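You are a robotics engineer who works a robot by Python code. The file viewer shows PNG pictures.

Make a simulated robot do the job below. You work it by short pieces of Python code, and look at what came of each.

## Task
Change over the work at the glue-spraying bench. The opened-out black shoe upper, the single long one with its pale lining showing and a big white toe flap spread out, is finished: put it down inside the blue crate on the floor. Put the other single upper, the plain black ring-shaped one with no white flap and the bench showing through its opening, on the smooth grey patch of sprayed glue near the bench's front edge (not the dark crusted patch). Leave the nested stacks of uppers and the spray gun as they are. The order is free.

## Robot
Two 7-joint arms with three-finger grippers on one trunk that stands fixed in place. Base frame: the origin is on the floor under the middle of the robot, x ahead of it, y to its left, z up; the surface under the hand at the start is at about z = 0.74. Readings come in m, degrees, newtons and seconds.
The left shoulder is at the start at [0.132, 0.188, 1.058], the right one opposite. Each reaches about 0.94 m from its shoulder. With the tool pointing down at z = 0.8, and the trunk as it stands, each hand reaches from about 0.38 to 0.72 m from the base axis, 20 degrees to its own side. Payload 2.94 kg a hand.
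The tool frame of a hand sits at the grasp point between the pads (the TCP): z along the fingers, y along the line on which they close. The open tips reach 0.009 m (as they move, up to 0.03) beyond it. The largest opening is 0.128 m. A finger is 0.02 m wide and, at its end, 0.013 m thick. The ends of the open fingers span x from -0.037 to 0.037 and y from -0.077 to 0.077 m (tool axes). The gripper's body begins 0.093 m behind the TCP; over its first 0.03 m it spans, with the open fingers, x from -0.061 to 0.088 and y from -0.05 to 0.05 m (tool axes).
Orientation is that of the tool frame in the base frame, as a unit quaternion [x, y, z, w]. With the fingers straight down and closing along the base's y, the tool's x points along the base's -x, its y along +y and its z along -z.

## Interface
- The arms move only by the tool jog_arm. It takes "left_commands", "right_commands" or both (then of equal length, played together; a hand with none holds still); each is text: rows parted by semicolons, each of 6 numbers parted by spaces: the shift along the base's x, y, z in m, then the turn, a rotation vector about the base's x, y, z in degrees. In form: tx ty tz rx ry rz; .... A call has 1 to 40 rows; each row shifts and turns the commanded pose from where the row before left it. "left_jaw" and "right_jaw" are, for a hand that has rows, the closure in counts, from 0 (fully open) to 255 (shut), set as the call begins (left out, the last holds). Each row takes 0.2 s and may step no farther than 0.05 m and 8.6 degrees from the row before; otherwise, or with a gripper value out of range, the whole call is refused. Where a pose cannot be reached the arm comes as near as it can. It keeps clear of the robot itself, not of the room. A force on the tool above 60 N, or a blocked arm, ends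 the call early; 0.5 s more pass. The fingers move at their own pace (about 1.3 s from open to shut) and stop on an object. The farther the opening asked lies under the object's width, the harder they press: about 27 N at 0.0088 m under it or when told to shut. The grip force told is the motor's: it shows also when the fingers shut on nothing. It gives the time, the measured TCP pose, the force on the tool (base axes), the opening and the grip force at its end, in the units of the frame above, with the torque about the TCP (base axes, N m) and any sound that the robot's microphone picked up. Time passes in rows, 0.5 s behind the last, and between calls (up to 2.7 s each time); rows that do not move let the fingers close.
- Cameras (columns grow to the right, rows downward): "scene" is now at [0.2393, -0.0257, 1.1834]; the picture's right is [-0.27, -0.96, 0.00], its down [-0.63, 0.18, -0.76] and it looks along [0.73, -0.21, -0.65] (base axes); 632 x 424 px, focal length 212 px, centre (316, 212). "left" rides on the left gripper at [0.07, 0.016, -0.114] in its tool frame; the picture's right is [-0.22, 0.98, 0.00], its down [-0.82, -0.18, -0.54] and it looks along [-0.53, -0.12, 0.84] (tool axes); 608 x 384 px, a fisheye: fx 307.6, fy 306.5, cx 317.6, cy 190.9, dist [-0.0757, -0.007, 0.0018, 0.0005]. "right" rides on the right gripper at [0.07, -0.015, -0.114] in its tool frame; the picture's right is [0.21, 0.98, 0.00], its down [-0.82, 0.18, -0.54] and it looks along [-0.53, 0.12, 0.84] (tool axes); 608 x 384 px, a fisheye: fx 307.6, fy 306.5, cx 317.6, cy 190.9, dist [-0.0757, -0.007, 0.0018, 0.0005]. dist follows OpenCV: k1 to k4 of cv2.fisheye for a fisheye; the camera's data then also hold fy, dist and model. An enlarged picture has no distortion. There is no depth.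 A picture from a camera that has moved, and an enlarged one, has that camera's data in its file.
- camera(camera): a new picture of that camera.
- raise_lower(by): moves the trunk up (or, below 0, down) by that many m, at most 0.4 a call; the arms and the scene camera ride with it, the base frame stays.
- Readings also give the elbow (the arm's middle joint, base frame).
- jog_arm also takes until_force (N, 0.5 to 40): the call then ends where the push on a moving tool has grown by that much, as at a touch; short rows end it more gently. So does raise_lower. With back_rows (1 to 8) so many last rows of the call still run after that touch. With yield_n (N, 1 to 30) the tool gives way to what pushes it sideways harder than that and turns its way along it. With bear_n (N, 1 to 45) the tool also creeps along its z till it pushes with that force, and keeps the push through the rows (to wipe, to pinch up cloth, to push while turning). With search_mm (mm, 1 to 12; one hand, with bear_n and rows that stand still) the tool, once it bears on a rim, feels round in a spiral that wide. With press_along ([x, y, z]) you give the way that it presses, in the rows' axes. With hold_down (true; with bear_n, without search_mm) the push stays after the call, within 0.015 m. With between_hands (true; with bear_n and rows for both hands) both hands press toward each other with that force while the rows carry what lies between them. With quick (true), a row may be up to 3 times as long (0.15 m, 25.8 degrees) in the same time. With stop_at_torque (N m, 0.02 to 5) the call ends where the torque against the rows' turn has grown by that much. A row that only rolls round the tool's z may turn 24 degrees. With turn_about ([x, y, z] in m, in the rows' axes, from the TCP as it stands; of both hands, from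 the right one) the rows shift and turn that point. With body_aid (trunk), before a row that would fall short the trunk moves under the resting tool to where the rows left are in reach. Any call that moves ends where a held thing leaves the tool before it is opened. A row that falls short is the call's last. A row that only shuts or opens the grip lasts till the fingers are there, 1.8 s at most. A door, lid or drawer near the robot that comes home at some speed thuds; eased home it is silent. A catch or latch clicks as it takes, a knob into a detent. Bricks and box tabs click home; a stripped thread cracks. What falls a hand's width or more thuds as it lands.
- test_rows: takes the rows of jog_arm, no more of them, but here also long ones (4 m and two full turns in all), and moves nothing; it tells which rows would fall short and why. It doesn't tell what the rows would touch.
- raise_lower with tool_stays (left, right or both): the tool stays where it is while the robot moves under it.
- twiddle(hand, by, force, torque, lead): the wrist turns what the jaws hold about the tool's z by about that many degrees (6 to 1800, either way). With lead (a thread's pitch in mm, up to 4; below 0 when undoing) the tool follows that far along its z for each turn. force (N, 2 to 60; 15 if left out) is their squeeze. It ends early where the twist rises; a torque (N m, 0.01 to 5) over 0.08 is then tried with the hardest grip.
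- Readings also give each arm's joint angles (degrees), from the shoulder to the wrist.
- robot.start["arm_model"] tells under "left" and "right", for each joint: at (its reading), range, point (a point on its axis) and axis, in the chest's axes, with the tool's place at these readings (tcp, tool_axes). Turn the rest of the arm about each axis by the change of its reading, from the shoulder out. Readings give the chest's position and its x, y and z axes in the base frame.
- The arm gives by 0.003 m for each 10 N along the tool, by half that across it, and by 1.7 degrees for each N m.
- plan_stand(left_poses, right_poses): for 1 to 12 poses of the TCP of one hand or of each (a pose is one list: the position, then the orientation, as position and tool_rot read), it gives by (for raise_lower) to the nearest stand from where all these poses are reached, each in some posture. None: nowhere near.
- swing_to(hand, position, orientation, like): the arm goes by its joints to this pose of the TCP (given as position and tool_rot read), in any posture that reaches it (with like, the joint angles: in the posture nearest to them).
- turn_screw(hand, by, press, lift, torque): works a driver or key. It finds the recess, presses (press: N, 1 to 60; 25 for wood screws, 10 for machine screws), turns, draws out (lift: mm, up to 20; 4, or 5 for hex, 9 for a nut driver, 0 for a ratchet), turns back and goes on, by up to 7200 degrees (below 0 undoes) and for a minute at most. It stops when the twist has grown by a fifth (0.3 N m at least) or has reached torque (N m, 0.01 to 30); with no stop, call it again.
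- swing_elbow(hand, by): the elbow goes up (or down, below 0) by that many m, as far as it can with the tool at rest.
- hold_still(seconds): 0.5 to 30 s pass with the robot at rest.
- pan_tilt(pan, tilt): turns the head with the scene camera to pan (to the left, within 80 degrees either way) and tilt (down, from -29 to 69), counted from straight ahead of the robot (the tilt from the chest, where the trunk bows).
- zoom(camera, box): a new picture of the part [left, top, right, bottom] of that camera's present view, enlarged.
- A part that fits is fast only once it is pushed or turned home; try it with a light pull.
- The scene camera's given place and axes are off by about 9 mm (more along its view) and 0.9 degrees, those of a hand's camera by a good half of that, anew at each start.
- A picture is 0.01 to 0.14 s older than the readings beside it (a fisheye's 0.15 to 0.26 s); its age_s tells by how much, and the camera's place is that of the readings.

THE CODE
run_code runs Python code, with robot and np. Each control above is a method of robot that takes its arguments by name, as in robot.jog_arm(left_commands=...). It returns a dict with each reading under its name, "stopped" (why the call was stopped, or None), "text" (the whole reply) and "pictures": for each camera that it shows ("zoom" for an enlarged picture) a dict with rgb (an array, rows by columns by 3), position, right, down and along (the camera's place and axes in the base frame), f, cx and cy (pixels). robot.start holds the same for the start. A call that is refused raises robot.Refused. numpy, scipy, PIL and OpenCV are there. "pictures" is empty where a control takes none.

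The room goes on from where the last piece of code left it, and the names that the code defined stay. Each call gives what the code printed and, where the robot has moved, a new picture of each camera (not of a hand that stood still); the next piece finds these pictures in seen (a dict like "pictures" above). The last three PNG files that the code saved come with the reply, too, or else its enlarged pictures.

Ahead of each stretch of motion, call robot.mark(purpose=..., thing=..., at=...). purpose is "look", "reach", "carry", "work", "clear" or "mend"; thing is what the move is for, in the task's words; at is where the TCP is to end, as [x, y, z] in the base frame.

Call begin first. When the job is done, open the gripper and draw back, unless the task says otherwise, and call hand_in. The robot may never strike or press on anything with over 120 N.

Request:
begin()

```text
The code runs in /workdir/runs/start0.
clock: 0.0
left_position: [0.4859, -0.0489, 0.9877]
left_tool_rot: [-0.001, 1.0, -0.001, 0.0]
left_contact_force: [0.4, 0.5, 0.1]
left_moment: [-0.04, -0.02, -0.02]
left_opening: 0.128
left_gripper_force: 0.0
left_joint angles: [128.3, 45.8, -55.8, 109.0, -75.8, 108.5, -84.7]
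left_elbow: [0.4833, 0.2674, 1.1116]
right_position: [0.4398, -0.5122, 1.0305]
right_tool_rot: [0.0, 1.0, 0.0, 0.0]
right_contact_force: [0.8, 0.2, 0.9]
right_moment: [0.02, -0.03, -0.03]
right_opening: 0.1281
right_gripper_force: 0.0
right_joint angles: [-20.7, 98.6, 84.0, 95.4, 102.7, -115.2, 13.5]
right_elbow: [0.1427, -0.552, 1.1213]
trunk travel left (down, up): [-0.253, 0.294]
chest position: [0.0826, 0.0013, 1.0536]
chest axes: [[0.8002, 0.0, -0.5997], [0.0, 1.0, 0.0], [0.5997, 0.0, 0.8002]]
head pan, tilt: [-15.8, 40.6]
at 0 s; pictures: scene, right, left
```

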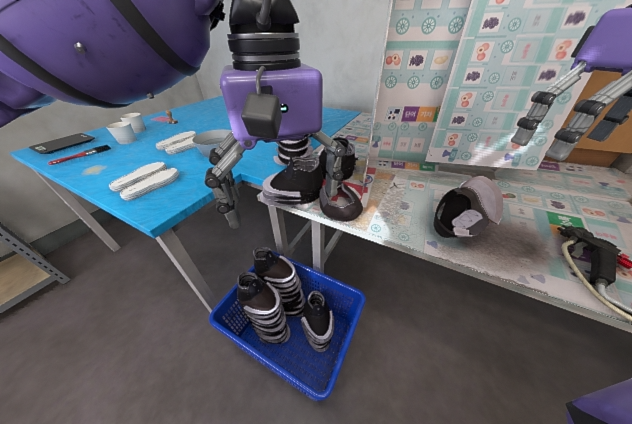

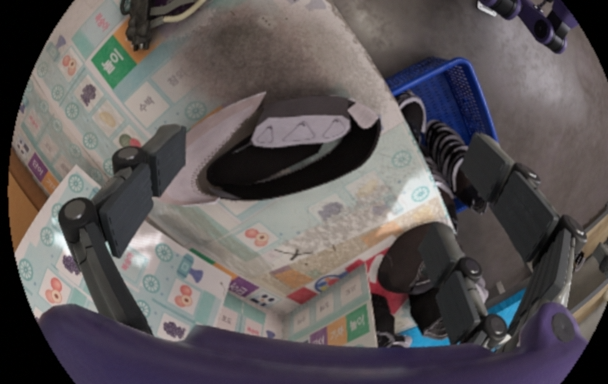

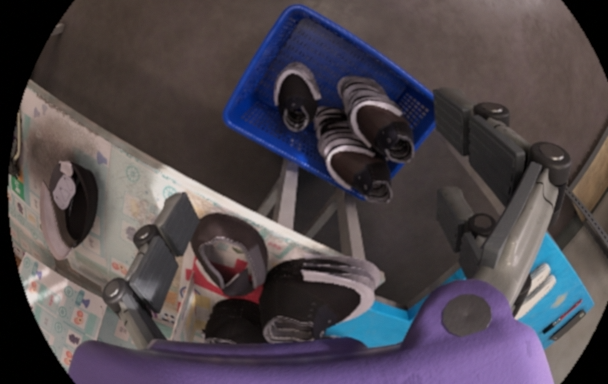

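```python
from PIL import Image
import cv2
S=robot.start
print(S.keys())
for k,p in S['pictures'].items():
    print(k,{a:(np.round(b,4).tolist() if a!='rgb' and not isinstance(b,str) else '') for a,b in p.items()})
print(S['arm_model'])
z1=robot.zoom(camera='scene',box=[400,140,560,260])
z2=robot.zoom(camera='scene',box=[250,120,410,240])
z3=robot.zoom(camera='scene',box=[190,230,400,410])
for i,z in enumerate([z1,z2,z3]):
    Image.fromarray(z['pictures']['zoom']['rgb']).save(f'z{i}.png')
    print({a:(np.round(b,4).tolist() if a!='rgb' and not isinstance(b,str) else '') for a,b in z['pictures']['zoom'].items()},z['pictures']['zoom']['rgb'].shape)
```

```text
dict_keys(['stopped', 'text', 'clock', 'left_position', 'left_tool_rot', 'left_contact_force', 'left_moment', 'left_opening', 'left_gripper_force', 'left_joint angles', 'left_elbow', 'right_position', 'right_tool_rot', 'right_contact_force', 'right_moment', 'right_opening', 'right_gripper_force', 'right_joint angles', 'right_elbow', 'trunk travel left (down, up)', 'chest position', 'chest axes', 'head pan, tilt', 'pictures', 'arm_model'])
scene {'position': [0.2393, -0.0257, 1.1834], 'right': [-0.2721, -0.9623, 0.0], 'down': [-0.6263, 0.1771, -0.7592], 'along': [0.7305, -0.2066, -0.6509], 'f': 211.8, 'cx': 316.0, 'cy': 212.0, 'age_s': 0.02, 'rgb': ''}
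right {'position': [0.3709, -0.5276, 1.1435], 'right': [-0.215, 0.9766, -0.0009], 'down': [0.8204, 0.1812, 0.5424], 'along': [0.5299, 0.1158, -0.8402], 'f': 307.6, 'cx': 317.6, 'cy': 190.9, 'fy': 306.5, 'dist': [-0.0757, -0.007, 0.0018, 0.0005], 'model': '', 'age_s': 0.247, 'rgb': ''}
left {'position': [0.4161, -0.0336, 1.1018], 'right': [0.214, 0.9769, -0.0003], 'down': [0.8215, -0.1798, 0.5412], 'along': [0.5286, -0.116, -0.8409], 'f': 307.6, 'cx': 317.6, 'cy': 190.9, 'fy': 306.5, 'dist': [-0.0757, -0.007, 0.0018, 0.0005], 'model': '', 'age_s': 0.212, 'rgb': ''}
{'left': {'at': [128.34, 45.84, -55.84, 108.99, -75.83, 108.48, -84.73], 'range': [[-66.0, 170.0], [-23.0, 147.0], [-147.0, 147.0], [2.0, 144.0], [-164.0, 164.0], [-115.0, 115.0], [-172.0, 172.0]], 'point': [[0.02, 0.1256, 0.0], [0.0369, 0.1882, 0.0334], [0.1121, 0.2207, 0.1056], [0.2863, 0.2684, 0.2881], [0.2784, 0.1665, 0.3338], [0.2192, -0.0493, 0.38], [0.2522, -0.0493, 0.336]], 'axis': [[0.0, -0.9553, -0.2955], [-0.6203, -0.2318, 0.7493], [-0.6883, -0.2972, -0.6618], [0.7245, -0.3283, -0.6061], [0.259, 0.9445, -0.202], [0.7967, -0.0907, 0.5976], [-0.6, 0.0001, 0.8]], 'slides': [False, False, False, False, False, False, False], 'tcp': [0.362, -0.0493, 0.1896], 'tool_axes': [[-0.8, -0.0012, -0.6], [-0.0009, 1.0, -0.0007], [0.6, -0.0001, -0.8]]}, 'right': {'at': [-20.74, 98.61, 84.0, 95.37, 102.74, -115.17, 13.46], 'range': [[-66.0, 170.0], [-23.0, 147.0], [-147.0, 147.0], [2.0, 144.0], [-164.0, 164.0], [-115.0, 115.0], [-172.0, 172.0]], 'point': [[0.02, -0.1256, 0.0], [0.0124, -0.1982, 0.0013], [0.0066, -0.3058, 0.0187], [0.0071, -0.5533, 0.0869], [0.055, -0.561, 0.1878], [0.1576, -0.5128, 0.3862], [0.1906, -0.5128, 0.3422]], 'axis': [[0.0, -0.9553, 0.2955], [-0.9352, 0.1046, 0.3383], [-0.0528, -0.9859, 0.159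], [-0.8935, 0.1177, 0.4334], [0.449, 0.2108, 0.8683], [0.1865, -0.9725, 0.1397], [0.6, 0.0001, -0.8]], 'slides': [False, False, False, False, False, False, False], 'tcp': [0.3004, -0.5128, 0.1958], 'tool_axes': [[-0.8, -0.0003, -0.6], [-0.0003, 1.0, -0.0001], [0.6, 0.0001, -0.8]]}}
{'position': [0.2393, -0.0257, 1.1834], 'right': [-0.2721, -0.9623, 0.0], 'down': [-0.6263, 0.1771, -0.7592], 'along': [0.7305, -0.2066, -0.6509], 'f': 748.3, 'cx': -263.5, 'cy': 254.4, 'age_s': 0.02, 'rgb': ''} (424, 632, 3)
{'position': [0.2393, -0.0257, 1.1834], 'right': [-0.2721, -0.9623, 0.0], 'down': [-0.6263, 0.1771, -0.7592], 'along': [0.7305, -0.2066, -0.6509], 'f': 748.3, 'cx': 266.5, 'cy': 325.1, 'age_s': 0.02, 'rgb': ''} (424, 632, 3)
{'position': [0.2393, -0.0257, 1.1834], 'right': [-0.2721, -0.9623, 0.0], 'down': [-0.6263, 0.1771, -0.7592], 'along': [0.7305, -0.2066, -0.6509], 'f': 498.9, 'cx': 365.5, 'cy': -42.4, 'age_s': 0.02, 'rgb': ''} (424, 632, 3)
at 0 s; pictures: z0.png, z1.png, z2.png
```

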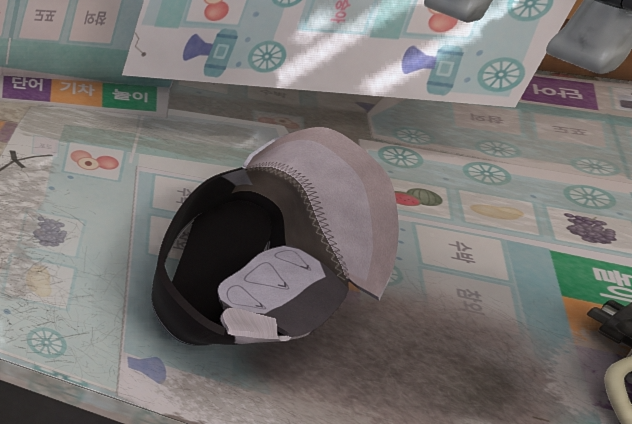

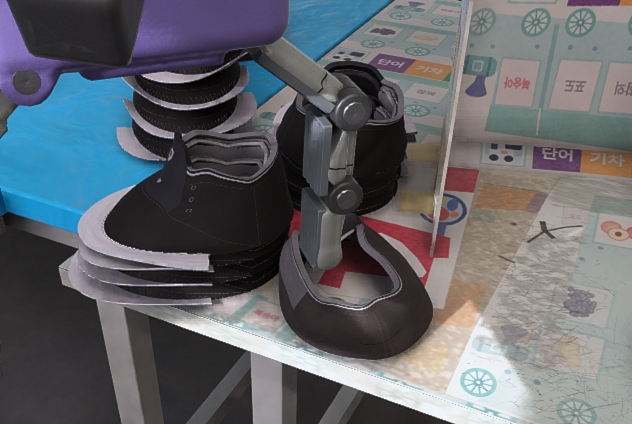

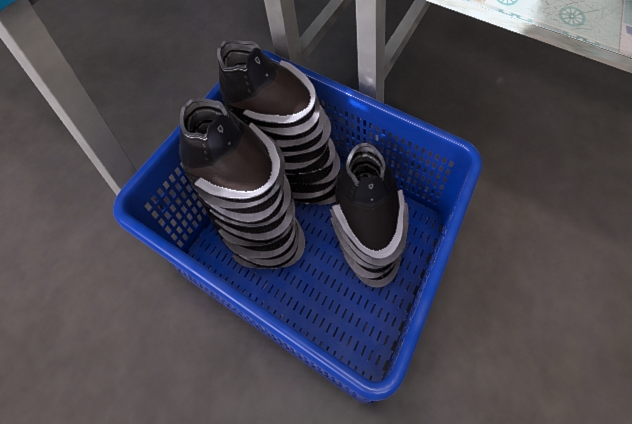

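```python
def zs(cam,box,name):
    z=robot.zoom(camera=cam,box=box)['pictures']['zoom']
    Image.fromarray(z['rgb']).save(name+'.png')
    return z
za=zs('right',[130,0,450,230],'za')
zb=zs('right',[230,130,520,330],'zb')
zc=zs('scene',[340,130,632,340],'zc')
for z in (za,zb,zc):
    print({a:(np.round(b,4).tolist() if a!='rgb' and not isinstance(b,str) else '') for a,b in z.items()})
```

```text
{'position': [0.3709, -0.5276, 1.1435], 'right': [-0.215, 0.9766, -0.0009], 'down': [0.8204, 0.1812, 0.5424], 'along': [0.5299, 0.1158, -0.8402], 'f': 395.9, 'cx': 377.3, 'cy': 466.1, 'age_s': 0.247, 'rgb': ''}
{'position': [0.3709, -0.5276, 1.1435], 'right': [-0.215, 0.9766, -0.0009], 'down': [0.8204, 0.1812, 0.5424], 'along': [0.5299, 0.1158, -0.8402], 'f': 483.4, 'cx': 156.9, 'cy': 209.2, 'age_s': 0.247, 'rgb': ''}
{'position': [0.2393, -0.0257, 1.1834], 'right': [-0.2721, -0.9623, 0.0], 'down': [-0.6263, 0.1771, -0.7592], 'along': [0.7305, -0.2066, -0.6509], 'f': 427.6, 'cx': -6.0, 'cy': 165.6, 'age_s': 0.02, 'rgb': ''}
at 0 s; pictures: za.png, zb.png, zc.png
```

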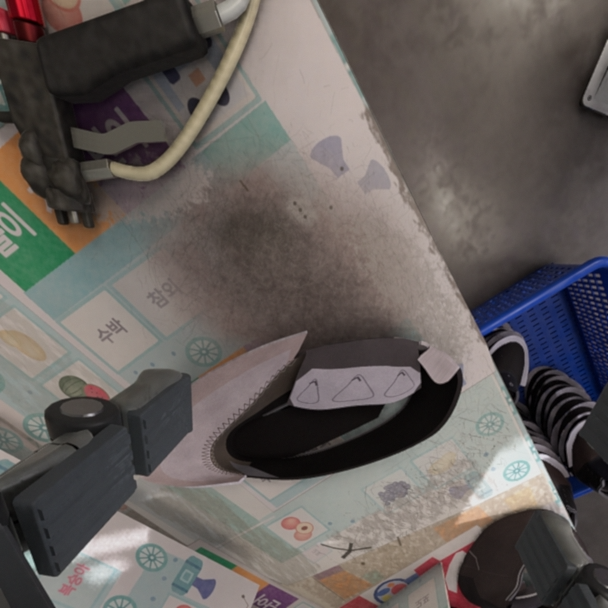

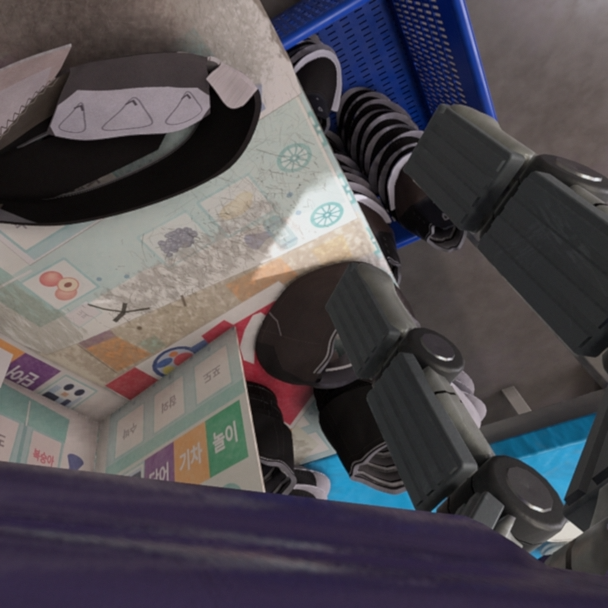

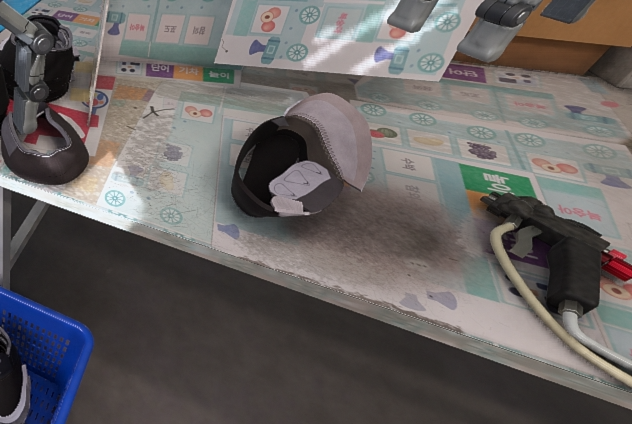

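```python
zd=zs('left',[150,170,400,350],'zd')
ze=zs('left',[0,60,220,330],'ze')
zf=zs('scene',[490,130,632,250],'zf')
```

```text
at 0 s; pictures: zd.png, ze.png, zf.png
```

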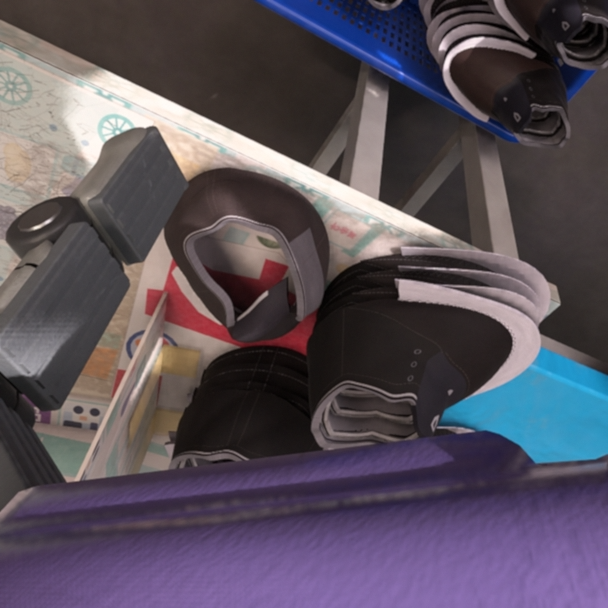

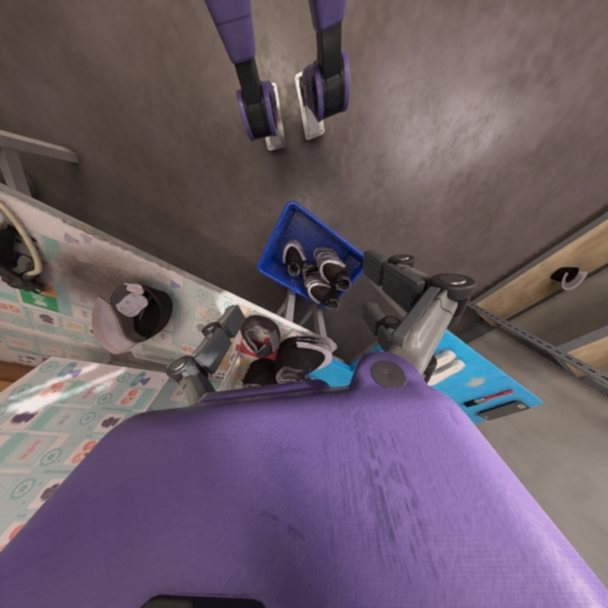

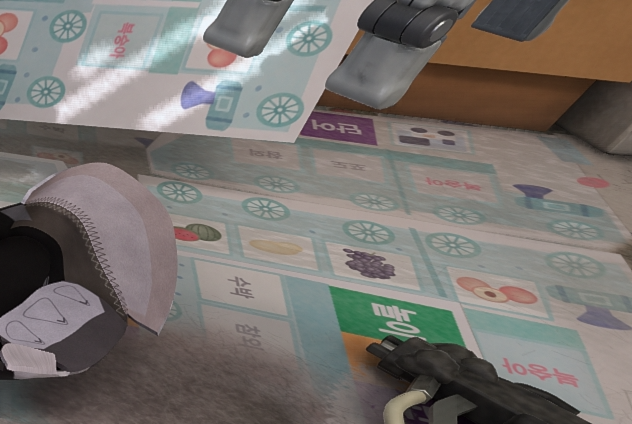

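```python
zg=zs('right',[0,0,300,250],'zg')
zh=zs('right',[60,0,330,150],'zh')
zi=zs('scene',[440,190,600,300],'zi')
for z in (zg,zh,zi):
    print({a:(np.round(b,4).tolist() if a!='rgb' and not isinstance(b,str) else '') for a,b in z.items()})
```

```text
{'position': [0.3709, -0.5276, 1.1435], 'right': [-0.215, 0.9766, -0.0009], 'down': [0.8204, 0.1812, 0.5424], 'along': [0.5299, 0.1158, -0.8402], 'f': 141.8, 'cx': 303.8, 'cy': 303.8, 'age_s': 0.247, 'rgb': ''}
{'position': [0.3709, -0.5276, 1.1435], 'right': [-0.215, 0.9766, -0.0009], 'down': [0.8204, 0.1812, 0.5424], 'along': [0.5299, 0.1158, -0.8402], 'f': 277.2, 'cx': 594.4, 'cy': 594.4, 'age_s': 0.247, 'rgb': ''}
{'position': [0.2393, -0.0257, 1.1834], 'right': [-0.2721, -0.9623, 0.0], 'down': [-0.6263, 0.1771, -0.7592], 'along': [0.7305, -0.2066, -0.6509], 'f': 816.4, 'cx': -470.3, 'cy': 84.8, 'age_s': 0.02, 'rgb': ''}
at 0 s; pictures: zg.png, zh.png, zi.png
```

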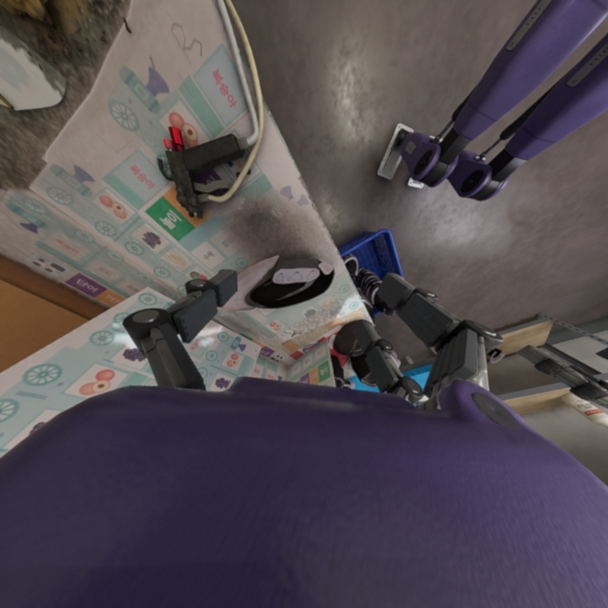

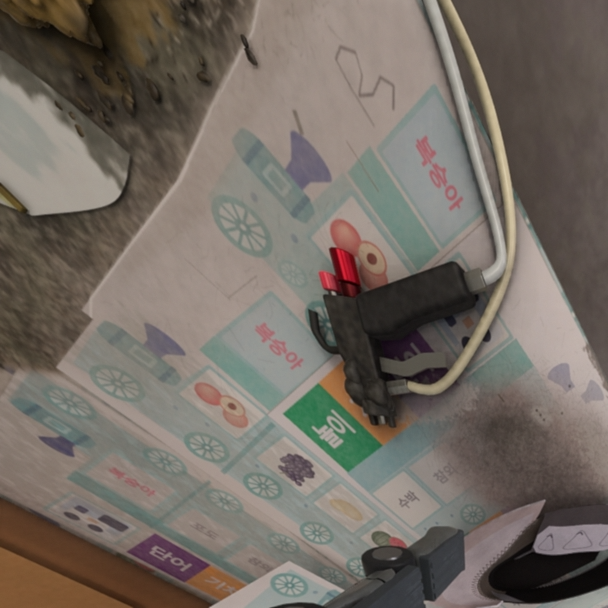

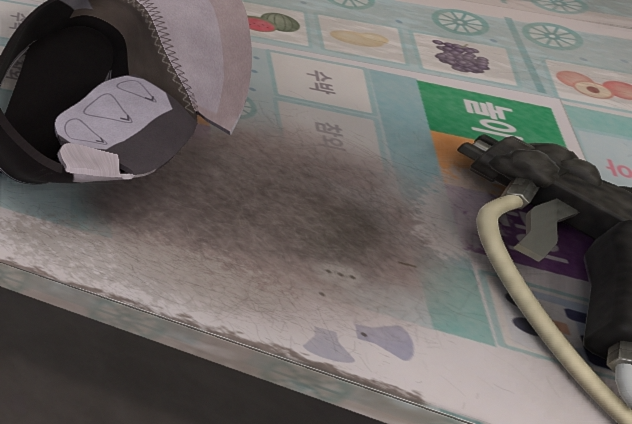

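```python
def basis(p): return np.array([p['right'],p['down'],p['along']],float)
def proj(p,X):
    X=np.asarray(X,float); d=(X-np.array(p['position']))@basis(p).T
    if p.get('dist') is not None:
        r=np.hypot(d[...,0],d[...,1]); th=np.arctan2(r,d[...,2]); k=p['dist']
        td=th*(1+k[0]*th**2+k[1]*th**4+k[2]*th**6+k[3]*th**8)
        return np.stack([p['f']*td*d[...,0]/r+p['cx'],p['fy']*td*d[...,1]/r+p['cy']],-1)
    return np.stack([p['f']*d[...,0]/d[...,2]+p['cx'],p.get('fy',p['f'])*d[...,1]/d[...,2]+p['cy']],-1)
def ray(p,u,v):
    x=(u-p['cx'])/p['f']; y=(v-p['cy'])/p.get('fy',p['f'])
    if p.get('dist') is not None:
        td=np.hypot(x,y); th=td; k=p['dist']
        for _ in range(30): th=td/(1+k[0]*th**2+k[1]*th**4+k[2]*th**6+k[3]*th**8)
        d=np.array([np.sin(th)*x/td,np.sin(th)*y/td,np.cos(th)])
    else: d=np.array([x,y,1.]); d/=np.linalg.norm(d)
    return np.array(p['position'],float), d@basis(p)
def onz(p,u,v,z):
    o,d=ray(p,u,v); return o+d*(z-o[2])/d[2]
def tri(*obs):
    A=np.zeros((3,3));b=np.zeros(3);R=[ray(*o) for o in obs]
    for o,d in R:
        M=np.eye(3)-np.outer(d,d);A+=M;b+=M@o
    X=np.linalg.solve(A,b)
    return np.round(X,4),[round(float(np.linalg.norm(np.cross(X-o,d))),4) for o,d in R]
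def ortho(p,z,xr,yr,res=0.001,grid=0.05):
    xs=np.arange(xr[1],xr[0],-res); ys=np.arange(yr[1],yr[0],-res)
    X=np.stack(np.broadcast_arrays(xs[:,None],ys[None,:],np.array(z)),-1)
    uv=proj(p,X).astype(np.float32)
    im=cv2.remap(np.ascontiguousarray(p['rgb']),uv[...,0],uv[...,1],cv2.INTER_CUBIC)
    if grid:
        for x in np.arange(np.ceil(xr[0]/grid)*grid,xr[1],grid):
            r=int(round((xr[1]-x)/res)); cv2.line(im,(0,r),(im.shape[1],r),(255,255,0),1); cv2.putText(im,f'{x:.2f}',(0,r-2),0,0.4,(255,0,0),1)
        for y in np.arange(np.ceil(yr[0]/grid)*grid,yr[1],grid):
            c=int(round((yr[1]-y)/res)); cv2.line(im,(c,0),(c,im.shape[0]),(255,255,0),1); cv2.putText(im,f'{y:.2f}',(c+1,12),0,0.35,(255,0,0),1)
    return im
P=S['pictures']
o1=ortho(zc,0.74,(0.25,0.9),(-0.8,0.0)); o2=ortho(za,0.74,(0.25,0.9),(-0.8,0.0)); o3=ortho(P['left'],0.74,(0.25,0.9),(-0.7,0.1))
for n,o in zip('123',(o1,o2,o3)): Image.fromarray(o).save(f'o{n}.png')
```

```text
at 0 s; pictures: o1.png, o2.png, o3.png
```

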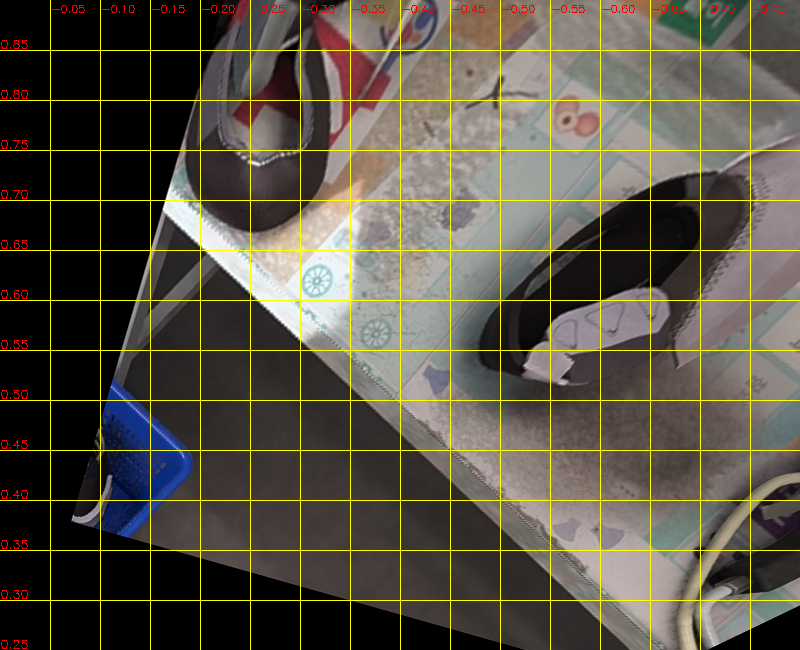

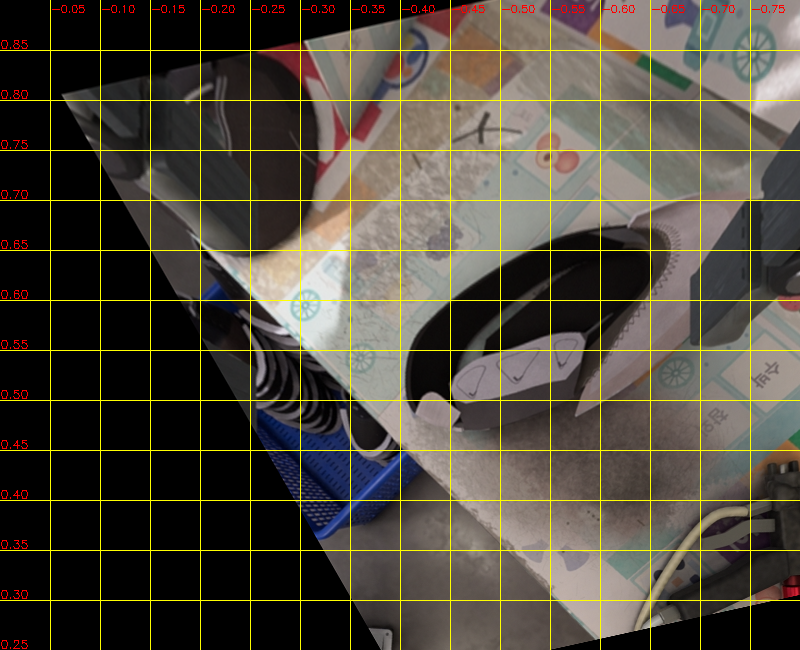

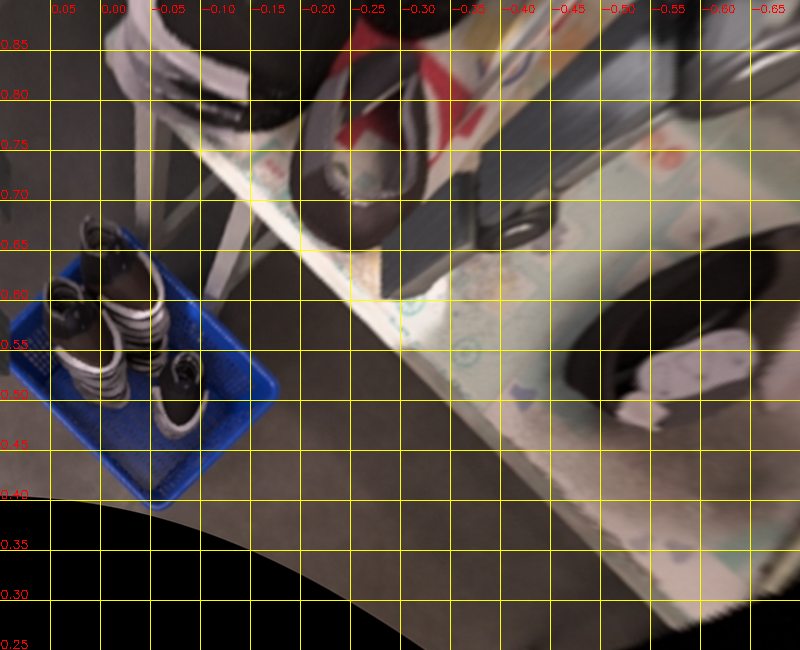

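```python
zl=zs('left',[215,0,445,215],'zl')
zr=zs('right',[375,45,505,215],'zr')
zk=zs('scene',[200,240,380,405],'zk')
for z in (zl,zr,zk):
    print({a:(np.round(b,4).tolist() if a!='rgb' and not isinstance(b,str) else '') for a,b in z.items()})
```

```text
{'position': [0.4161, -0.0336, 1.1018], 'right': [0.214, 0.9769, -0.0003], 'down': [0.8215, -0.1798, 0.5412], 'along': [0.5286, -0.116, -0.8409], 'f': 617.8, 'cx': 265.1, 'cy': 535.4, 'age_s': 0.212, 'rgb': ''}
{'position': [0.3709, -0.5276, 1.1435], 'right': [-0.215, 0.9766, -0.0009], 'down': [0.8204, 0.1812, 0.5424], 'along': [0.5299, 0.1158, -0.8402], 'f': 811.5, 'cx': -113.3, 'cy': 531.4, 'age_s': 0.247, 'rgb': ''}
{'position': [0.2393, -0.0257, 1.1834], 'right': [-0.2721, -0.9623, 0.0], 'down': [-0.6263, 0.1771, -0.7592], 'along': [0.7305, -0.2066, -0.6509], 'f': 544.2, 'cx': 382.8, 'cy': -72.0, 'age_s': 0.02, 'rgb': ''}
at 0 s; pictures: zl.png, zr.png, zk.png
```

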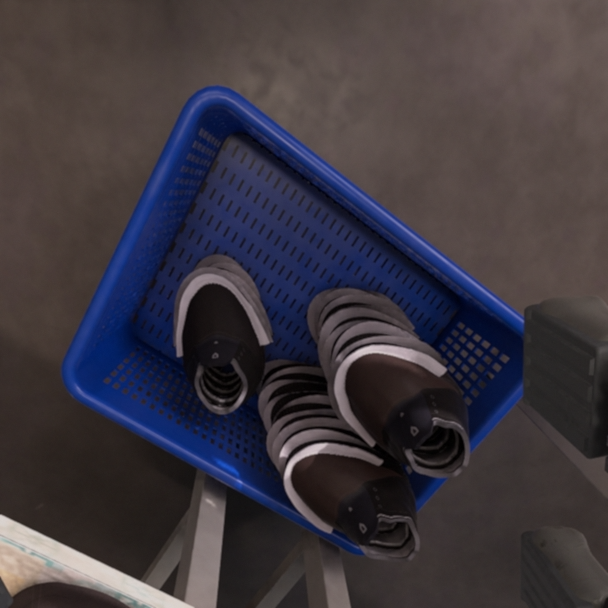

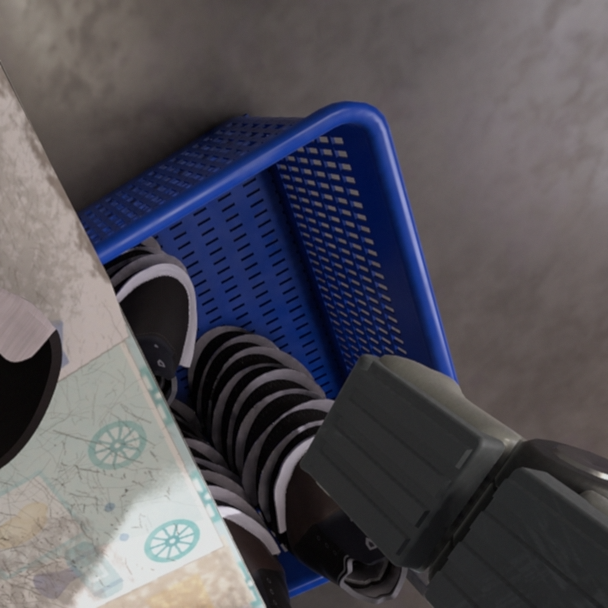

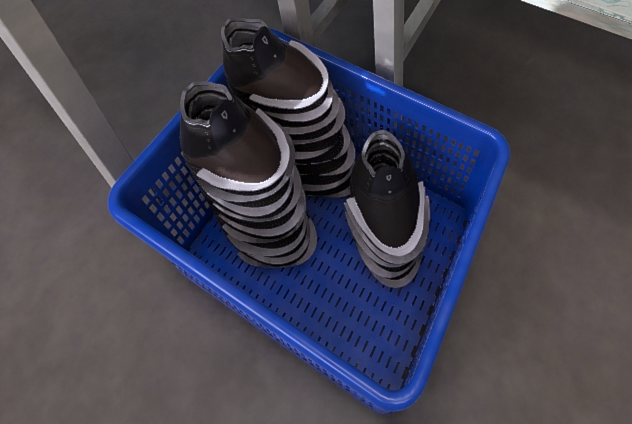

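```python
from scipy.optimize import least_squares
from scipy.spatial.transform import Rotation as Rot
# table features by patch matching in rectified views
def patch(p,c,z=0.74,h=0.03,res=0.0005):
    im=ortho(p,z,(c[0]-h,c[0]+h),(c[1]-h,c[1]+h),res,0); return im
def match(pa,pb,c,h=0.025,s=0.04,res=0.0005):
    A=patch(pa,c,h=h,res=res);B=patch(pb,c,h=h+s,res=res)
    f=lambda I:(lambda g:cv2.GaussianBlur(g,(0,0),2)-cv2.GaussianBlur(g,(0,0),14))(I.astype(np.float32))
    r=cv2.matchTemplate(f(B),f(A),cv2.TM_CCOEFF_NORMED);_,m,_,l=cv2.minMaxLoc(r)
    return np.array([c[0]+s-l[1]*res,c[1]+s-l[0]*res]),m
zL2=robot.zoom(camera='left',box=[60,110,260,330])['pictures']['zoom']
print(zL2['f'],zL2['cx'],zL2['cy'])
feats=[(0.595,-0.305),(0.542,-0.361),(0.746,-0.556),(0.771,-0.482),(0.342,-0.589),(0.347,-0.548),(0.658,-0.44),(0.525,-0.766),(0.478,-0.712),(0.845,-0.405)]
obs=[]
for c in feats:
    o=[('right',za,*proj(za,[*c,0.74]))]
    for nm,pp in (('scene',zc),('left',zL2)):
        q,m=match(za,pp,c)
        print(c,nm,np.round(q-c,4),round(m,2))
        if m>0.55: o.append((nm,pp,*proj(pp,[*q,0.74])))
    if len(o)>1: obs.append((o,True))
Image.fromarray(zL2['rgb']).save('a.png')
```

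```text
460.0 695.5 211.2
(0.595, -0.305) scene [ 0.0245 -0.0115] 0.86
(0.595, -0.305) left [-0.017   0.0015] 0.31
(0.542, -0.361) scene [ 0.024  -0.0155] 0.7
(0.542, -0.361) left [ 0.0065 -0.0055] 0.81
(0.746, -0.556) scene [ 0.037  -0.0195] 0.9
(0.746, -0.556) left [ 0.005 -0.005] 0.78
(0.771, -0.482) scene [ 0.0355 -0.0145] 0.95
(0.771, -0.482) left [0.0315 0.0395] 0.36
(0.342, -0.589) scene [ 0.022 -0.035] 0.86
(0.342, -0.589) left [0.04 0.04] 0.22
(0.347, -0.548) scene [ 0.0215 -0.0325] 0.88
(0.347, -0.548) left [0.04   0.0285] 0.38
(0.658, -0.44) scene [ 0.03  -0.016] 0.92
(0.658, -0.44) left [ 0.006  -0.0055] 0.4
(0.525, -0.766) scene [ 0.0345 -0.0395] 0.85
(0.525, -0.766) left [-0.0235  0.04  ] 0.34
(0.478, -0.712) scene [ 0.0315 -0.0385] 0.82
(0.478, -0.712) left [0.008  0.0015] 0.27
(0.845, -0.405) scene [ 0.0345 -0.01  ] 0.47
(0.845, -0.405) left [-0.036   0.0365] 0.27
at 0 s; pictures: a.png
```

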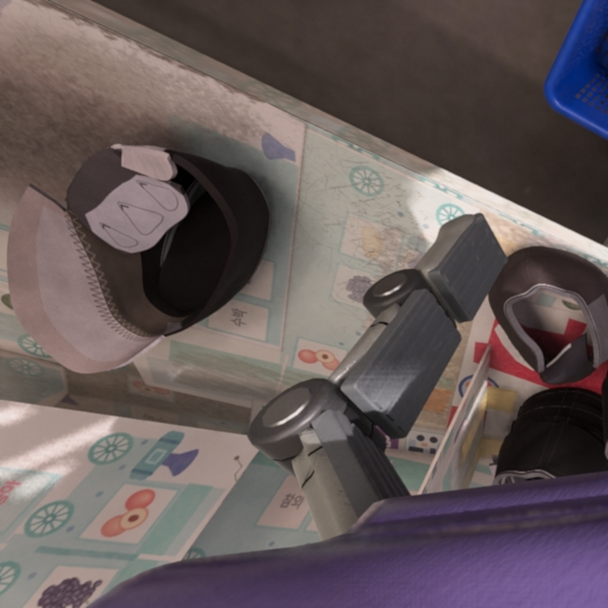

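```python
Z1=z1['pictures']['zoom'];Z2=z2['pictures']['zoom']
extra={
'logo1':[('left',zl,215,356),('right',zr,160,364),('scene',zk,389,177)],
'logo2':[('left',zl,414,431),('right',zr,371,544),('scene',zk,224,114)],
'logo3':[('left',zl,363,528),('scene',zk,265,40)],
'rimnear':[('left',zl,211,94),('right',zr,362,111),('scene',zk,402,402)],
'flapend':[('left',zl,267,343),('right',zr,187,366),('scene',zk,351,200)],
'tip':[('scene',Z1,380,299),('right',za,307,331),('left',zL2,29,184)],
't1':[('scene',Z1,263,306),('right',za,404,371),('left',zL2,139,183)],
't2':[('scene',Z1,288,287),('right',za,360,374),('left',zL2,120,203)],
't3':[('scene',Z1,308,268),('right',za,316,380),('left',zL2,103,224)],
}
allobs=obs+[(v,False) for v in extra.values()]
names=['scene','left','right']
def corr(p,d):
    q=dict(p);B=basis(p)
    q['position']=np.array(p['position'])+d[:3]@B
    B2=Rot.from_rotvec(d[3:]).as_matrix().T@B
    q['right'],q['down'],q['along']=B2
    return q
X0=np.array([tri(*[o[1:] for o in ob])[0] for ob,_ in allobs])
def resid(x):
    D={n:x[6*i:6*i+6] for i,n in enumerate(names)};zt=x[18];X=x[19:].reshape(-1,3);r=[]
    for (ob,t),Xi in zip(allobs,X):
        for n,p,u,v in ob:
            r+=list((proj(corr(p,D[n]),Xi)-[u,v])/1.2)
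        if t:r.append((Xi[2]-zt)/0.0005)
    for n in names:
        s=1 if n=='scene' else .55
        r+=list(D[n][:3]/(np.array([.005,.005,.008])*s))+list(D[n][3:]/(np.radians(.55)*s))
    r.append((zt-0.74)/0.005)
    return np.array(r)
sol=least_squares(resid,np.r_[np.zeros(18),0.74,X0.ravel()],loss='soft_l1')
D={n:sol.x[6*i:6*i+6] for i,n in enumerate(names)}
for n in names:print(n,np.round(D[n][:3],4),np.round(np.degrees(D[n][3:]),2))
print('zt',sol.x[18],'rms',np.sqrt(np.mean(sol.fun**2)),np.abs(sol.fun).max())
X=sol.x[19:].reshape(-1,3)
for k,v in zip(extra,X[len(obs):]):print(k,np.round(v,3))
C=lambda n,p:corr(p,D[n])
zrim=X[len(obs)+3][2]
a=ortho(C('left',zl),zrim,(0.25,1.05),(-0.45,0.35),0.0013);b=ortho(C('scene',zk),zrim,(0.25,1.05),(-0.45,0.35),0.0013)
Image.fromarray(np.hstack([a,b])).save('a.png')
a=ortho(C('left',zl),0.01,(0.25,1.05),(-0.45,0.35),0.0013);b=ortho(C('scene',zk),0.01,(0.25,1.05),(-0.45,0.35),0.0013)
Image.fromarray(np.hstack([a,b])).save('b.png')
```

```text
scene [0.0018 0.0127 0.0104] [0.18 0.51 1.32]
left [ 0.0009 -0.0016 -0.0059] [0.1  0.08 0.09]
right [-0.0014  0.0023  0.0024] [-0.05 -0.04  0.01]
zt 0.7435864427764353 rms 0.4704053704715792 2.5467167092170975
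logo1 [ 0.642 -0.151  0.26 ]
logo2 [0.735 0.08  0.421]
logo3 [0.857 0.003 0.422]
rimnear [ 0.36  -0.078  0.293]
flapend [ 0.662 -0.083  0.179]
tip [ 0.471 -0.569  0.796]
t1 [ 0.487 -0.48   0.8  ]
t2 [ 0.501 -0.517  0.795]
t3 [ 0.516 -0.556  0.79 ]
at 0 s; pictures: a.png, b.png
```

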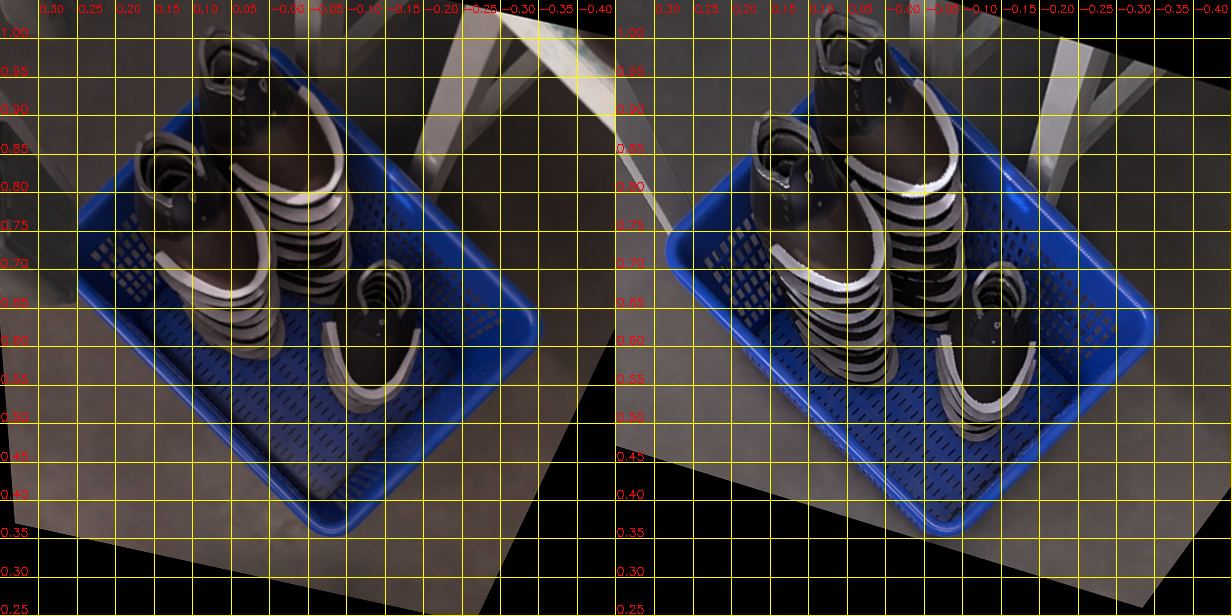

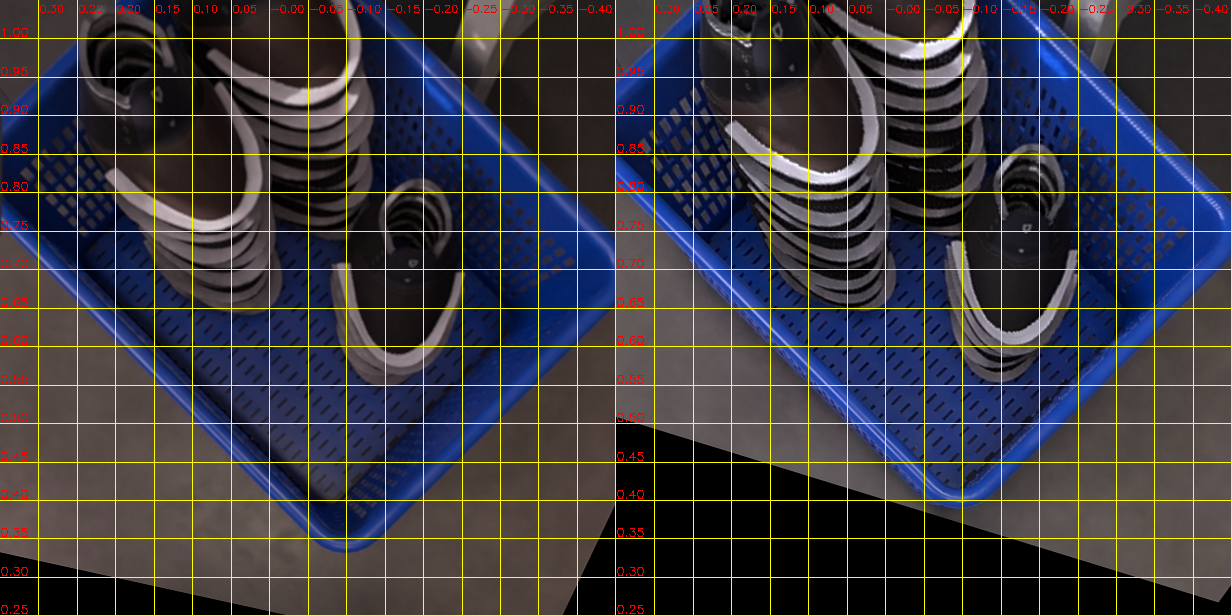

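```python
ua=zs('scene',[420,168,520,246],'ua')
ub=zs('right',[150,70,390,220],'ub')
uc=zs('left',[28,150,115,270],'uc')
for z in (ua,ub,uc):
    print({a:(np.round(b,4).tolist() if a!='rgb' and not isinstance(b,str) else '') for a,b in z.items()})
```

```text
{'position': [0.2393, -0.0257, 1.1834], 'right': [-0.2721, -0.9623, 0.0], 'down': [-0.6263, 0.1771, -0.7592], 'along': [0.7305, -0.2066, -0.6509], 'f': 1151.3, 'cx': -521.1, 'cy': 239.2, 'age_s': 0.02, 'rgb': ''}
{'position': [0.3709, -0.5276, 1.1435], 'right': [-0.215, 0.9766, -0.0009], 'down': [0.8204, 0.1812, 0.5424], 'along': [0.5299, 0.1158, -0.8402], 'f': 646.9, 'cx': 440.8, 'cy': 428.1, 'age_s': 0.247, 'rgb': ''}
{'position': [0.4161, -0.0336, 1.1018], 'right': [0.214, 0.9769, -0.0003], 'down': [0.8215, -0.1798, 0.5412], 'along': [0.5286, -0.116, -0.8409], 'f': 624.0, 'cx': 1117.5, 'cy': 225.6, 'age_s': 0.212, 'rgb': ''}
at 0 s; pictures: ua.png, ub.png, uc.png
```

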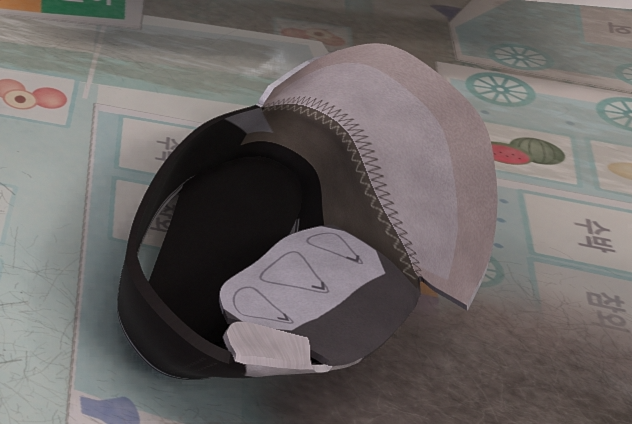

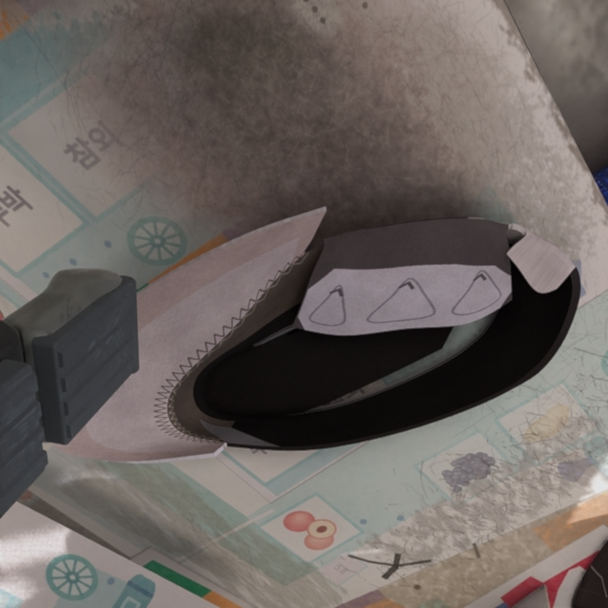

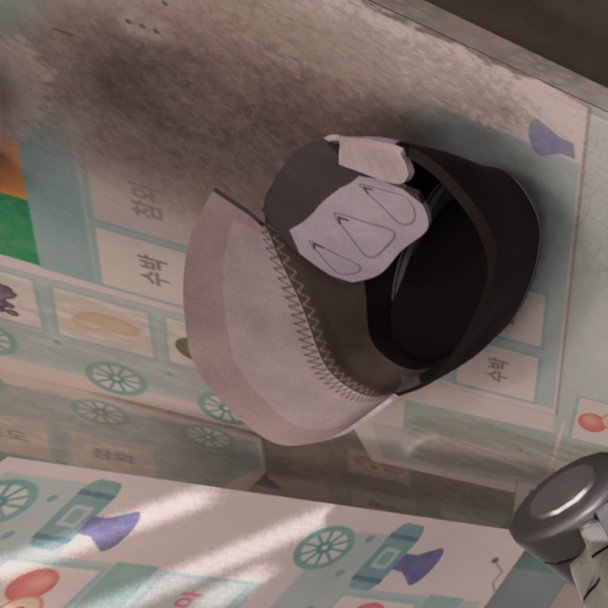

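```python
def dens(pl,n=40):
    pl=np.array(pl,float);return np.vstack([np.linspace(a,b,n,endpoint=False) for a,b in zip(pl[:-1],pl[1:])]+[pl[-1:]])
def curve(pa,pts,pb,pl,zr=(0.73,0.9)):
    Q=dens(pl);out=[]
    for u,v in pts:
        r=[tri((pa,u,v),(pb,*q)) for q in Q];e=np.array([x[1][0] for x in r])
        c=[i for i in range(len(Q)) if e[i]<=e[max(0,i-8):i+9].min() and e[i]<0.003 and zr[0]<r[i][0][2]<zr[1]]
        c=[i for j,i in enumerate(c) if j==0 or i-c[j-1]>8]
        print((u,v),[(np.round(r[i][0],3).tolist(),e[i]) for i in c]); out.append([r[i][0] for i in c])
    return out
UA,UB,UC=C('scene',ua),C('right',ub),C('left',uc)
rimb=[(224,447),(260,449),(300,448),(340,444),(380,436),(415,426),(450,414),(480,401),(510,386),(550,353),(571,315),(577,275),(520,226),(470,218),(400,224),(325,240)]
rima=[(262,105),(225,116),(185,141),(155,178),(138,215),(129,255),(138,290),(165,324),(200,349),(232,362),(300,372),(330,369),(360,360),(400,325),(420,283)]
r1=curve(UB,rimb,UA,rima)
print()
fa=[(467,309),(490,260),(497,200),(490,140),(460,95),(410,55),(375,43),(340,49),(310,60),(275,85),(261,104)]
r2=curve(UB,[(325,207),(240,235),(170,270),(138,293),(47,450),(100,460),(160,460),(222,452)],UA,fa)
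print()
r3=curve(UA,fa,UC,[(216,188),(192,230),(183,290),(190,350),(225,400),(270,440),(300,445),(340,437),(397,397)])
def bright(p,g=0.5): return (255*(p['rgb']/255.)**g).astype(np.uint8)
for n,p in zip('abc',(ua,ub,uc)): Image.fromarray(bright(p)).resize((p['rgb'].shape[1]*3//2,p['rgb'].shape[0]*3//2),Image.LANCZOS).save(n+'.png')
```

```text
(224, 447) [([0.659, -0.622, 0.768], np.float64(0.0002))]
(260, 449) [([0.64, -0.594, 0.787], np.float64(0.0009))]
(300, 448) [([0.62, -0.566, 0.806], np.float64(0.0007))]
(340, 444) [([0.597, -0.541, 0.827], np.float64(0.0001)), ([0.605, -0.541, 0.816], np.float64(0.0001))]
(380, 436) [([0.571, -0.519, 0.852], np.float64(0.0009)), ([0.601, -0.518, 0.806], np.float64(0.0001))]
(415, 426) [([0.59, -0.498, 0.804], np.float64(0.0001))]
(450, 414) [([0.577, -0.479, 0.804], np.float64(0.0001))]
(480, 401) [([0.565, -0.463, 0.803], np.float64(0.0001))]
(510, 386) [([0.551, -0.448, 0.803], np.float64(0.0001))]
(550, 353) [([0.526, -0.43, 0.8], np.float64(0.0001))]
(571, 315) [([0.501, -0.425, 0.799], np.float64(0.0001))]
(577, 275) [([0.477, -0.43, 0.802], np.float64(0.0001))]
(520, 226) [([0.459, -0.468, 0.799], np.float64(0.0001)), ([0.448, -0.475, 0.843], np.float64(0.0001))]
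(470, 218) [([0.462, -0.494, 0.792], np.float64(0.0001)), ([0.46, -0.495, 0.802], np.float64(0.0001))]
(400, 224) [([0.484, -0.53, 0.756], np.float64(0.0001)), ([0.472, -0.53, 0.796], np.float64(0.0001))]
(325, 240) [([0.493, -0.569, 0.785], np.float64(0.0001))]

(325, 207) [([0.472, -0.57, 0.795], np.float64(0.0001))]
(240, 235) [([0.497, -0.612, 0.795], np.float64(0.0002))]
(170, 270) [([0.524, -0.649, 0.796], np.float64(0.0002))]
(138, 293) [([0.54, -0.665, 0.799], np.float64(0.0002))]
(47, 450) [([0.668, -0.73, 0.793], np.float64(0.0002))]
(100, 460) [([0.673, -0.699, 0.788], np.float64(0.0002)), ([0.684, -0.705, 0.775], np.float64(0.0002))]
(160, 460) [([0.645, -0.651, 0.812], np.float64(0.0002))]
(222, 452) [([0.595, -0.601, 0.857], np.float64(0.0001)), ([0.634, -0.614, 0.807], np.float64(0.0002))]

(467, 309) [([0.472, -0.57, 0.794], np.float64(0.0004))]
(490, 260) [([0.491, -0.603, 0.799], np.float64(0.0003))]
(497, 200) [([0.522, -0.643, 0.802], np.float64(0.0003))]
(490, 140) [([0.561, -0.686, 0.803], np.float64(0.0004))]
(460, 95) [([0.6, -0.712, 0.802], np.float64(0.0004))]
(410, 55) [([0.638, -0.716, 0.805], np.float64(0.0004)), ([0.717, -0.854, 0.733], np.float64(0.0005))]
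(375, 43) [([0.628, -0.666, 0.828], np.float64(0.0003)), ([0.643, -0.691, 0.815], np.float64(0.0004)), ([0.652, -0.706, 0.807], np.float64(0.0003)), ([0.667, -0.729, 0.794], np.float64(0.0004))]
(340, 49) [([0.578, -0.562, 0.872], np.float64(0.0002)), ([0.663, -0.695, 0.799], np.float64(0.0003))]
(310, 60) [([0.659, -0.668, 0.799], np.float64(0.0004))]
(275, 85) [([0.646, -0.631, 0.796], np.float64(0.0002))]
(261, 104) [([0.644, -0.625, 0.786], np.float64(0.0005))]
at 0 s; pictures: a.png, b.png, c.png
```

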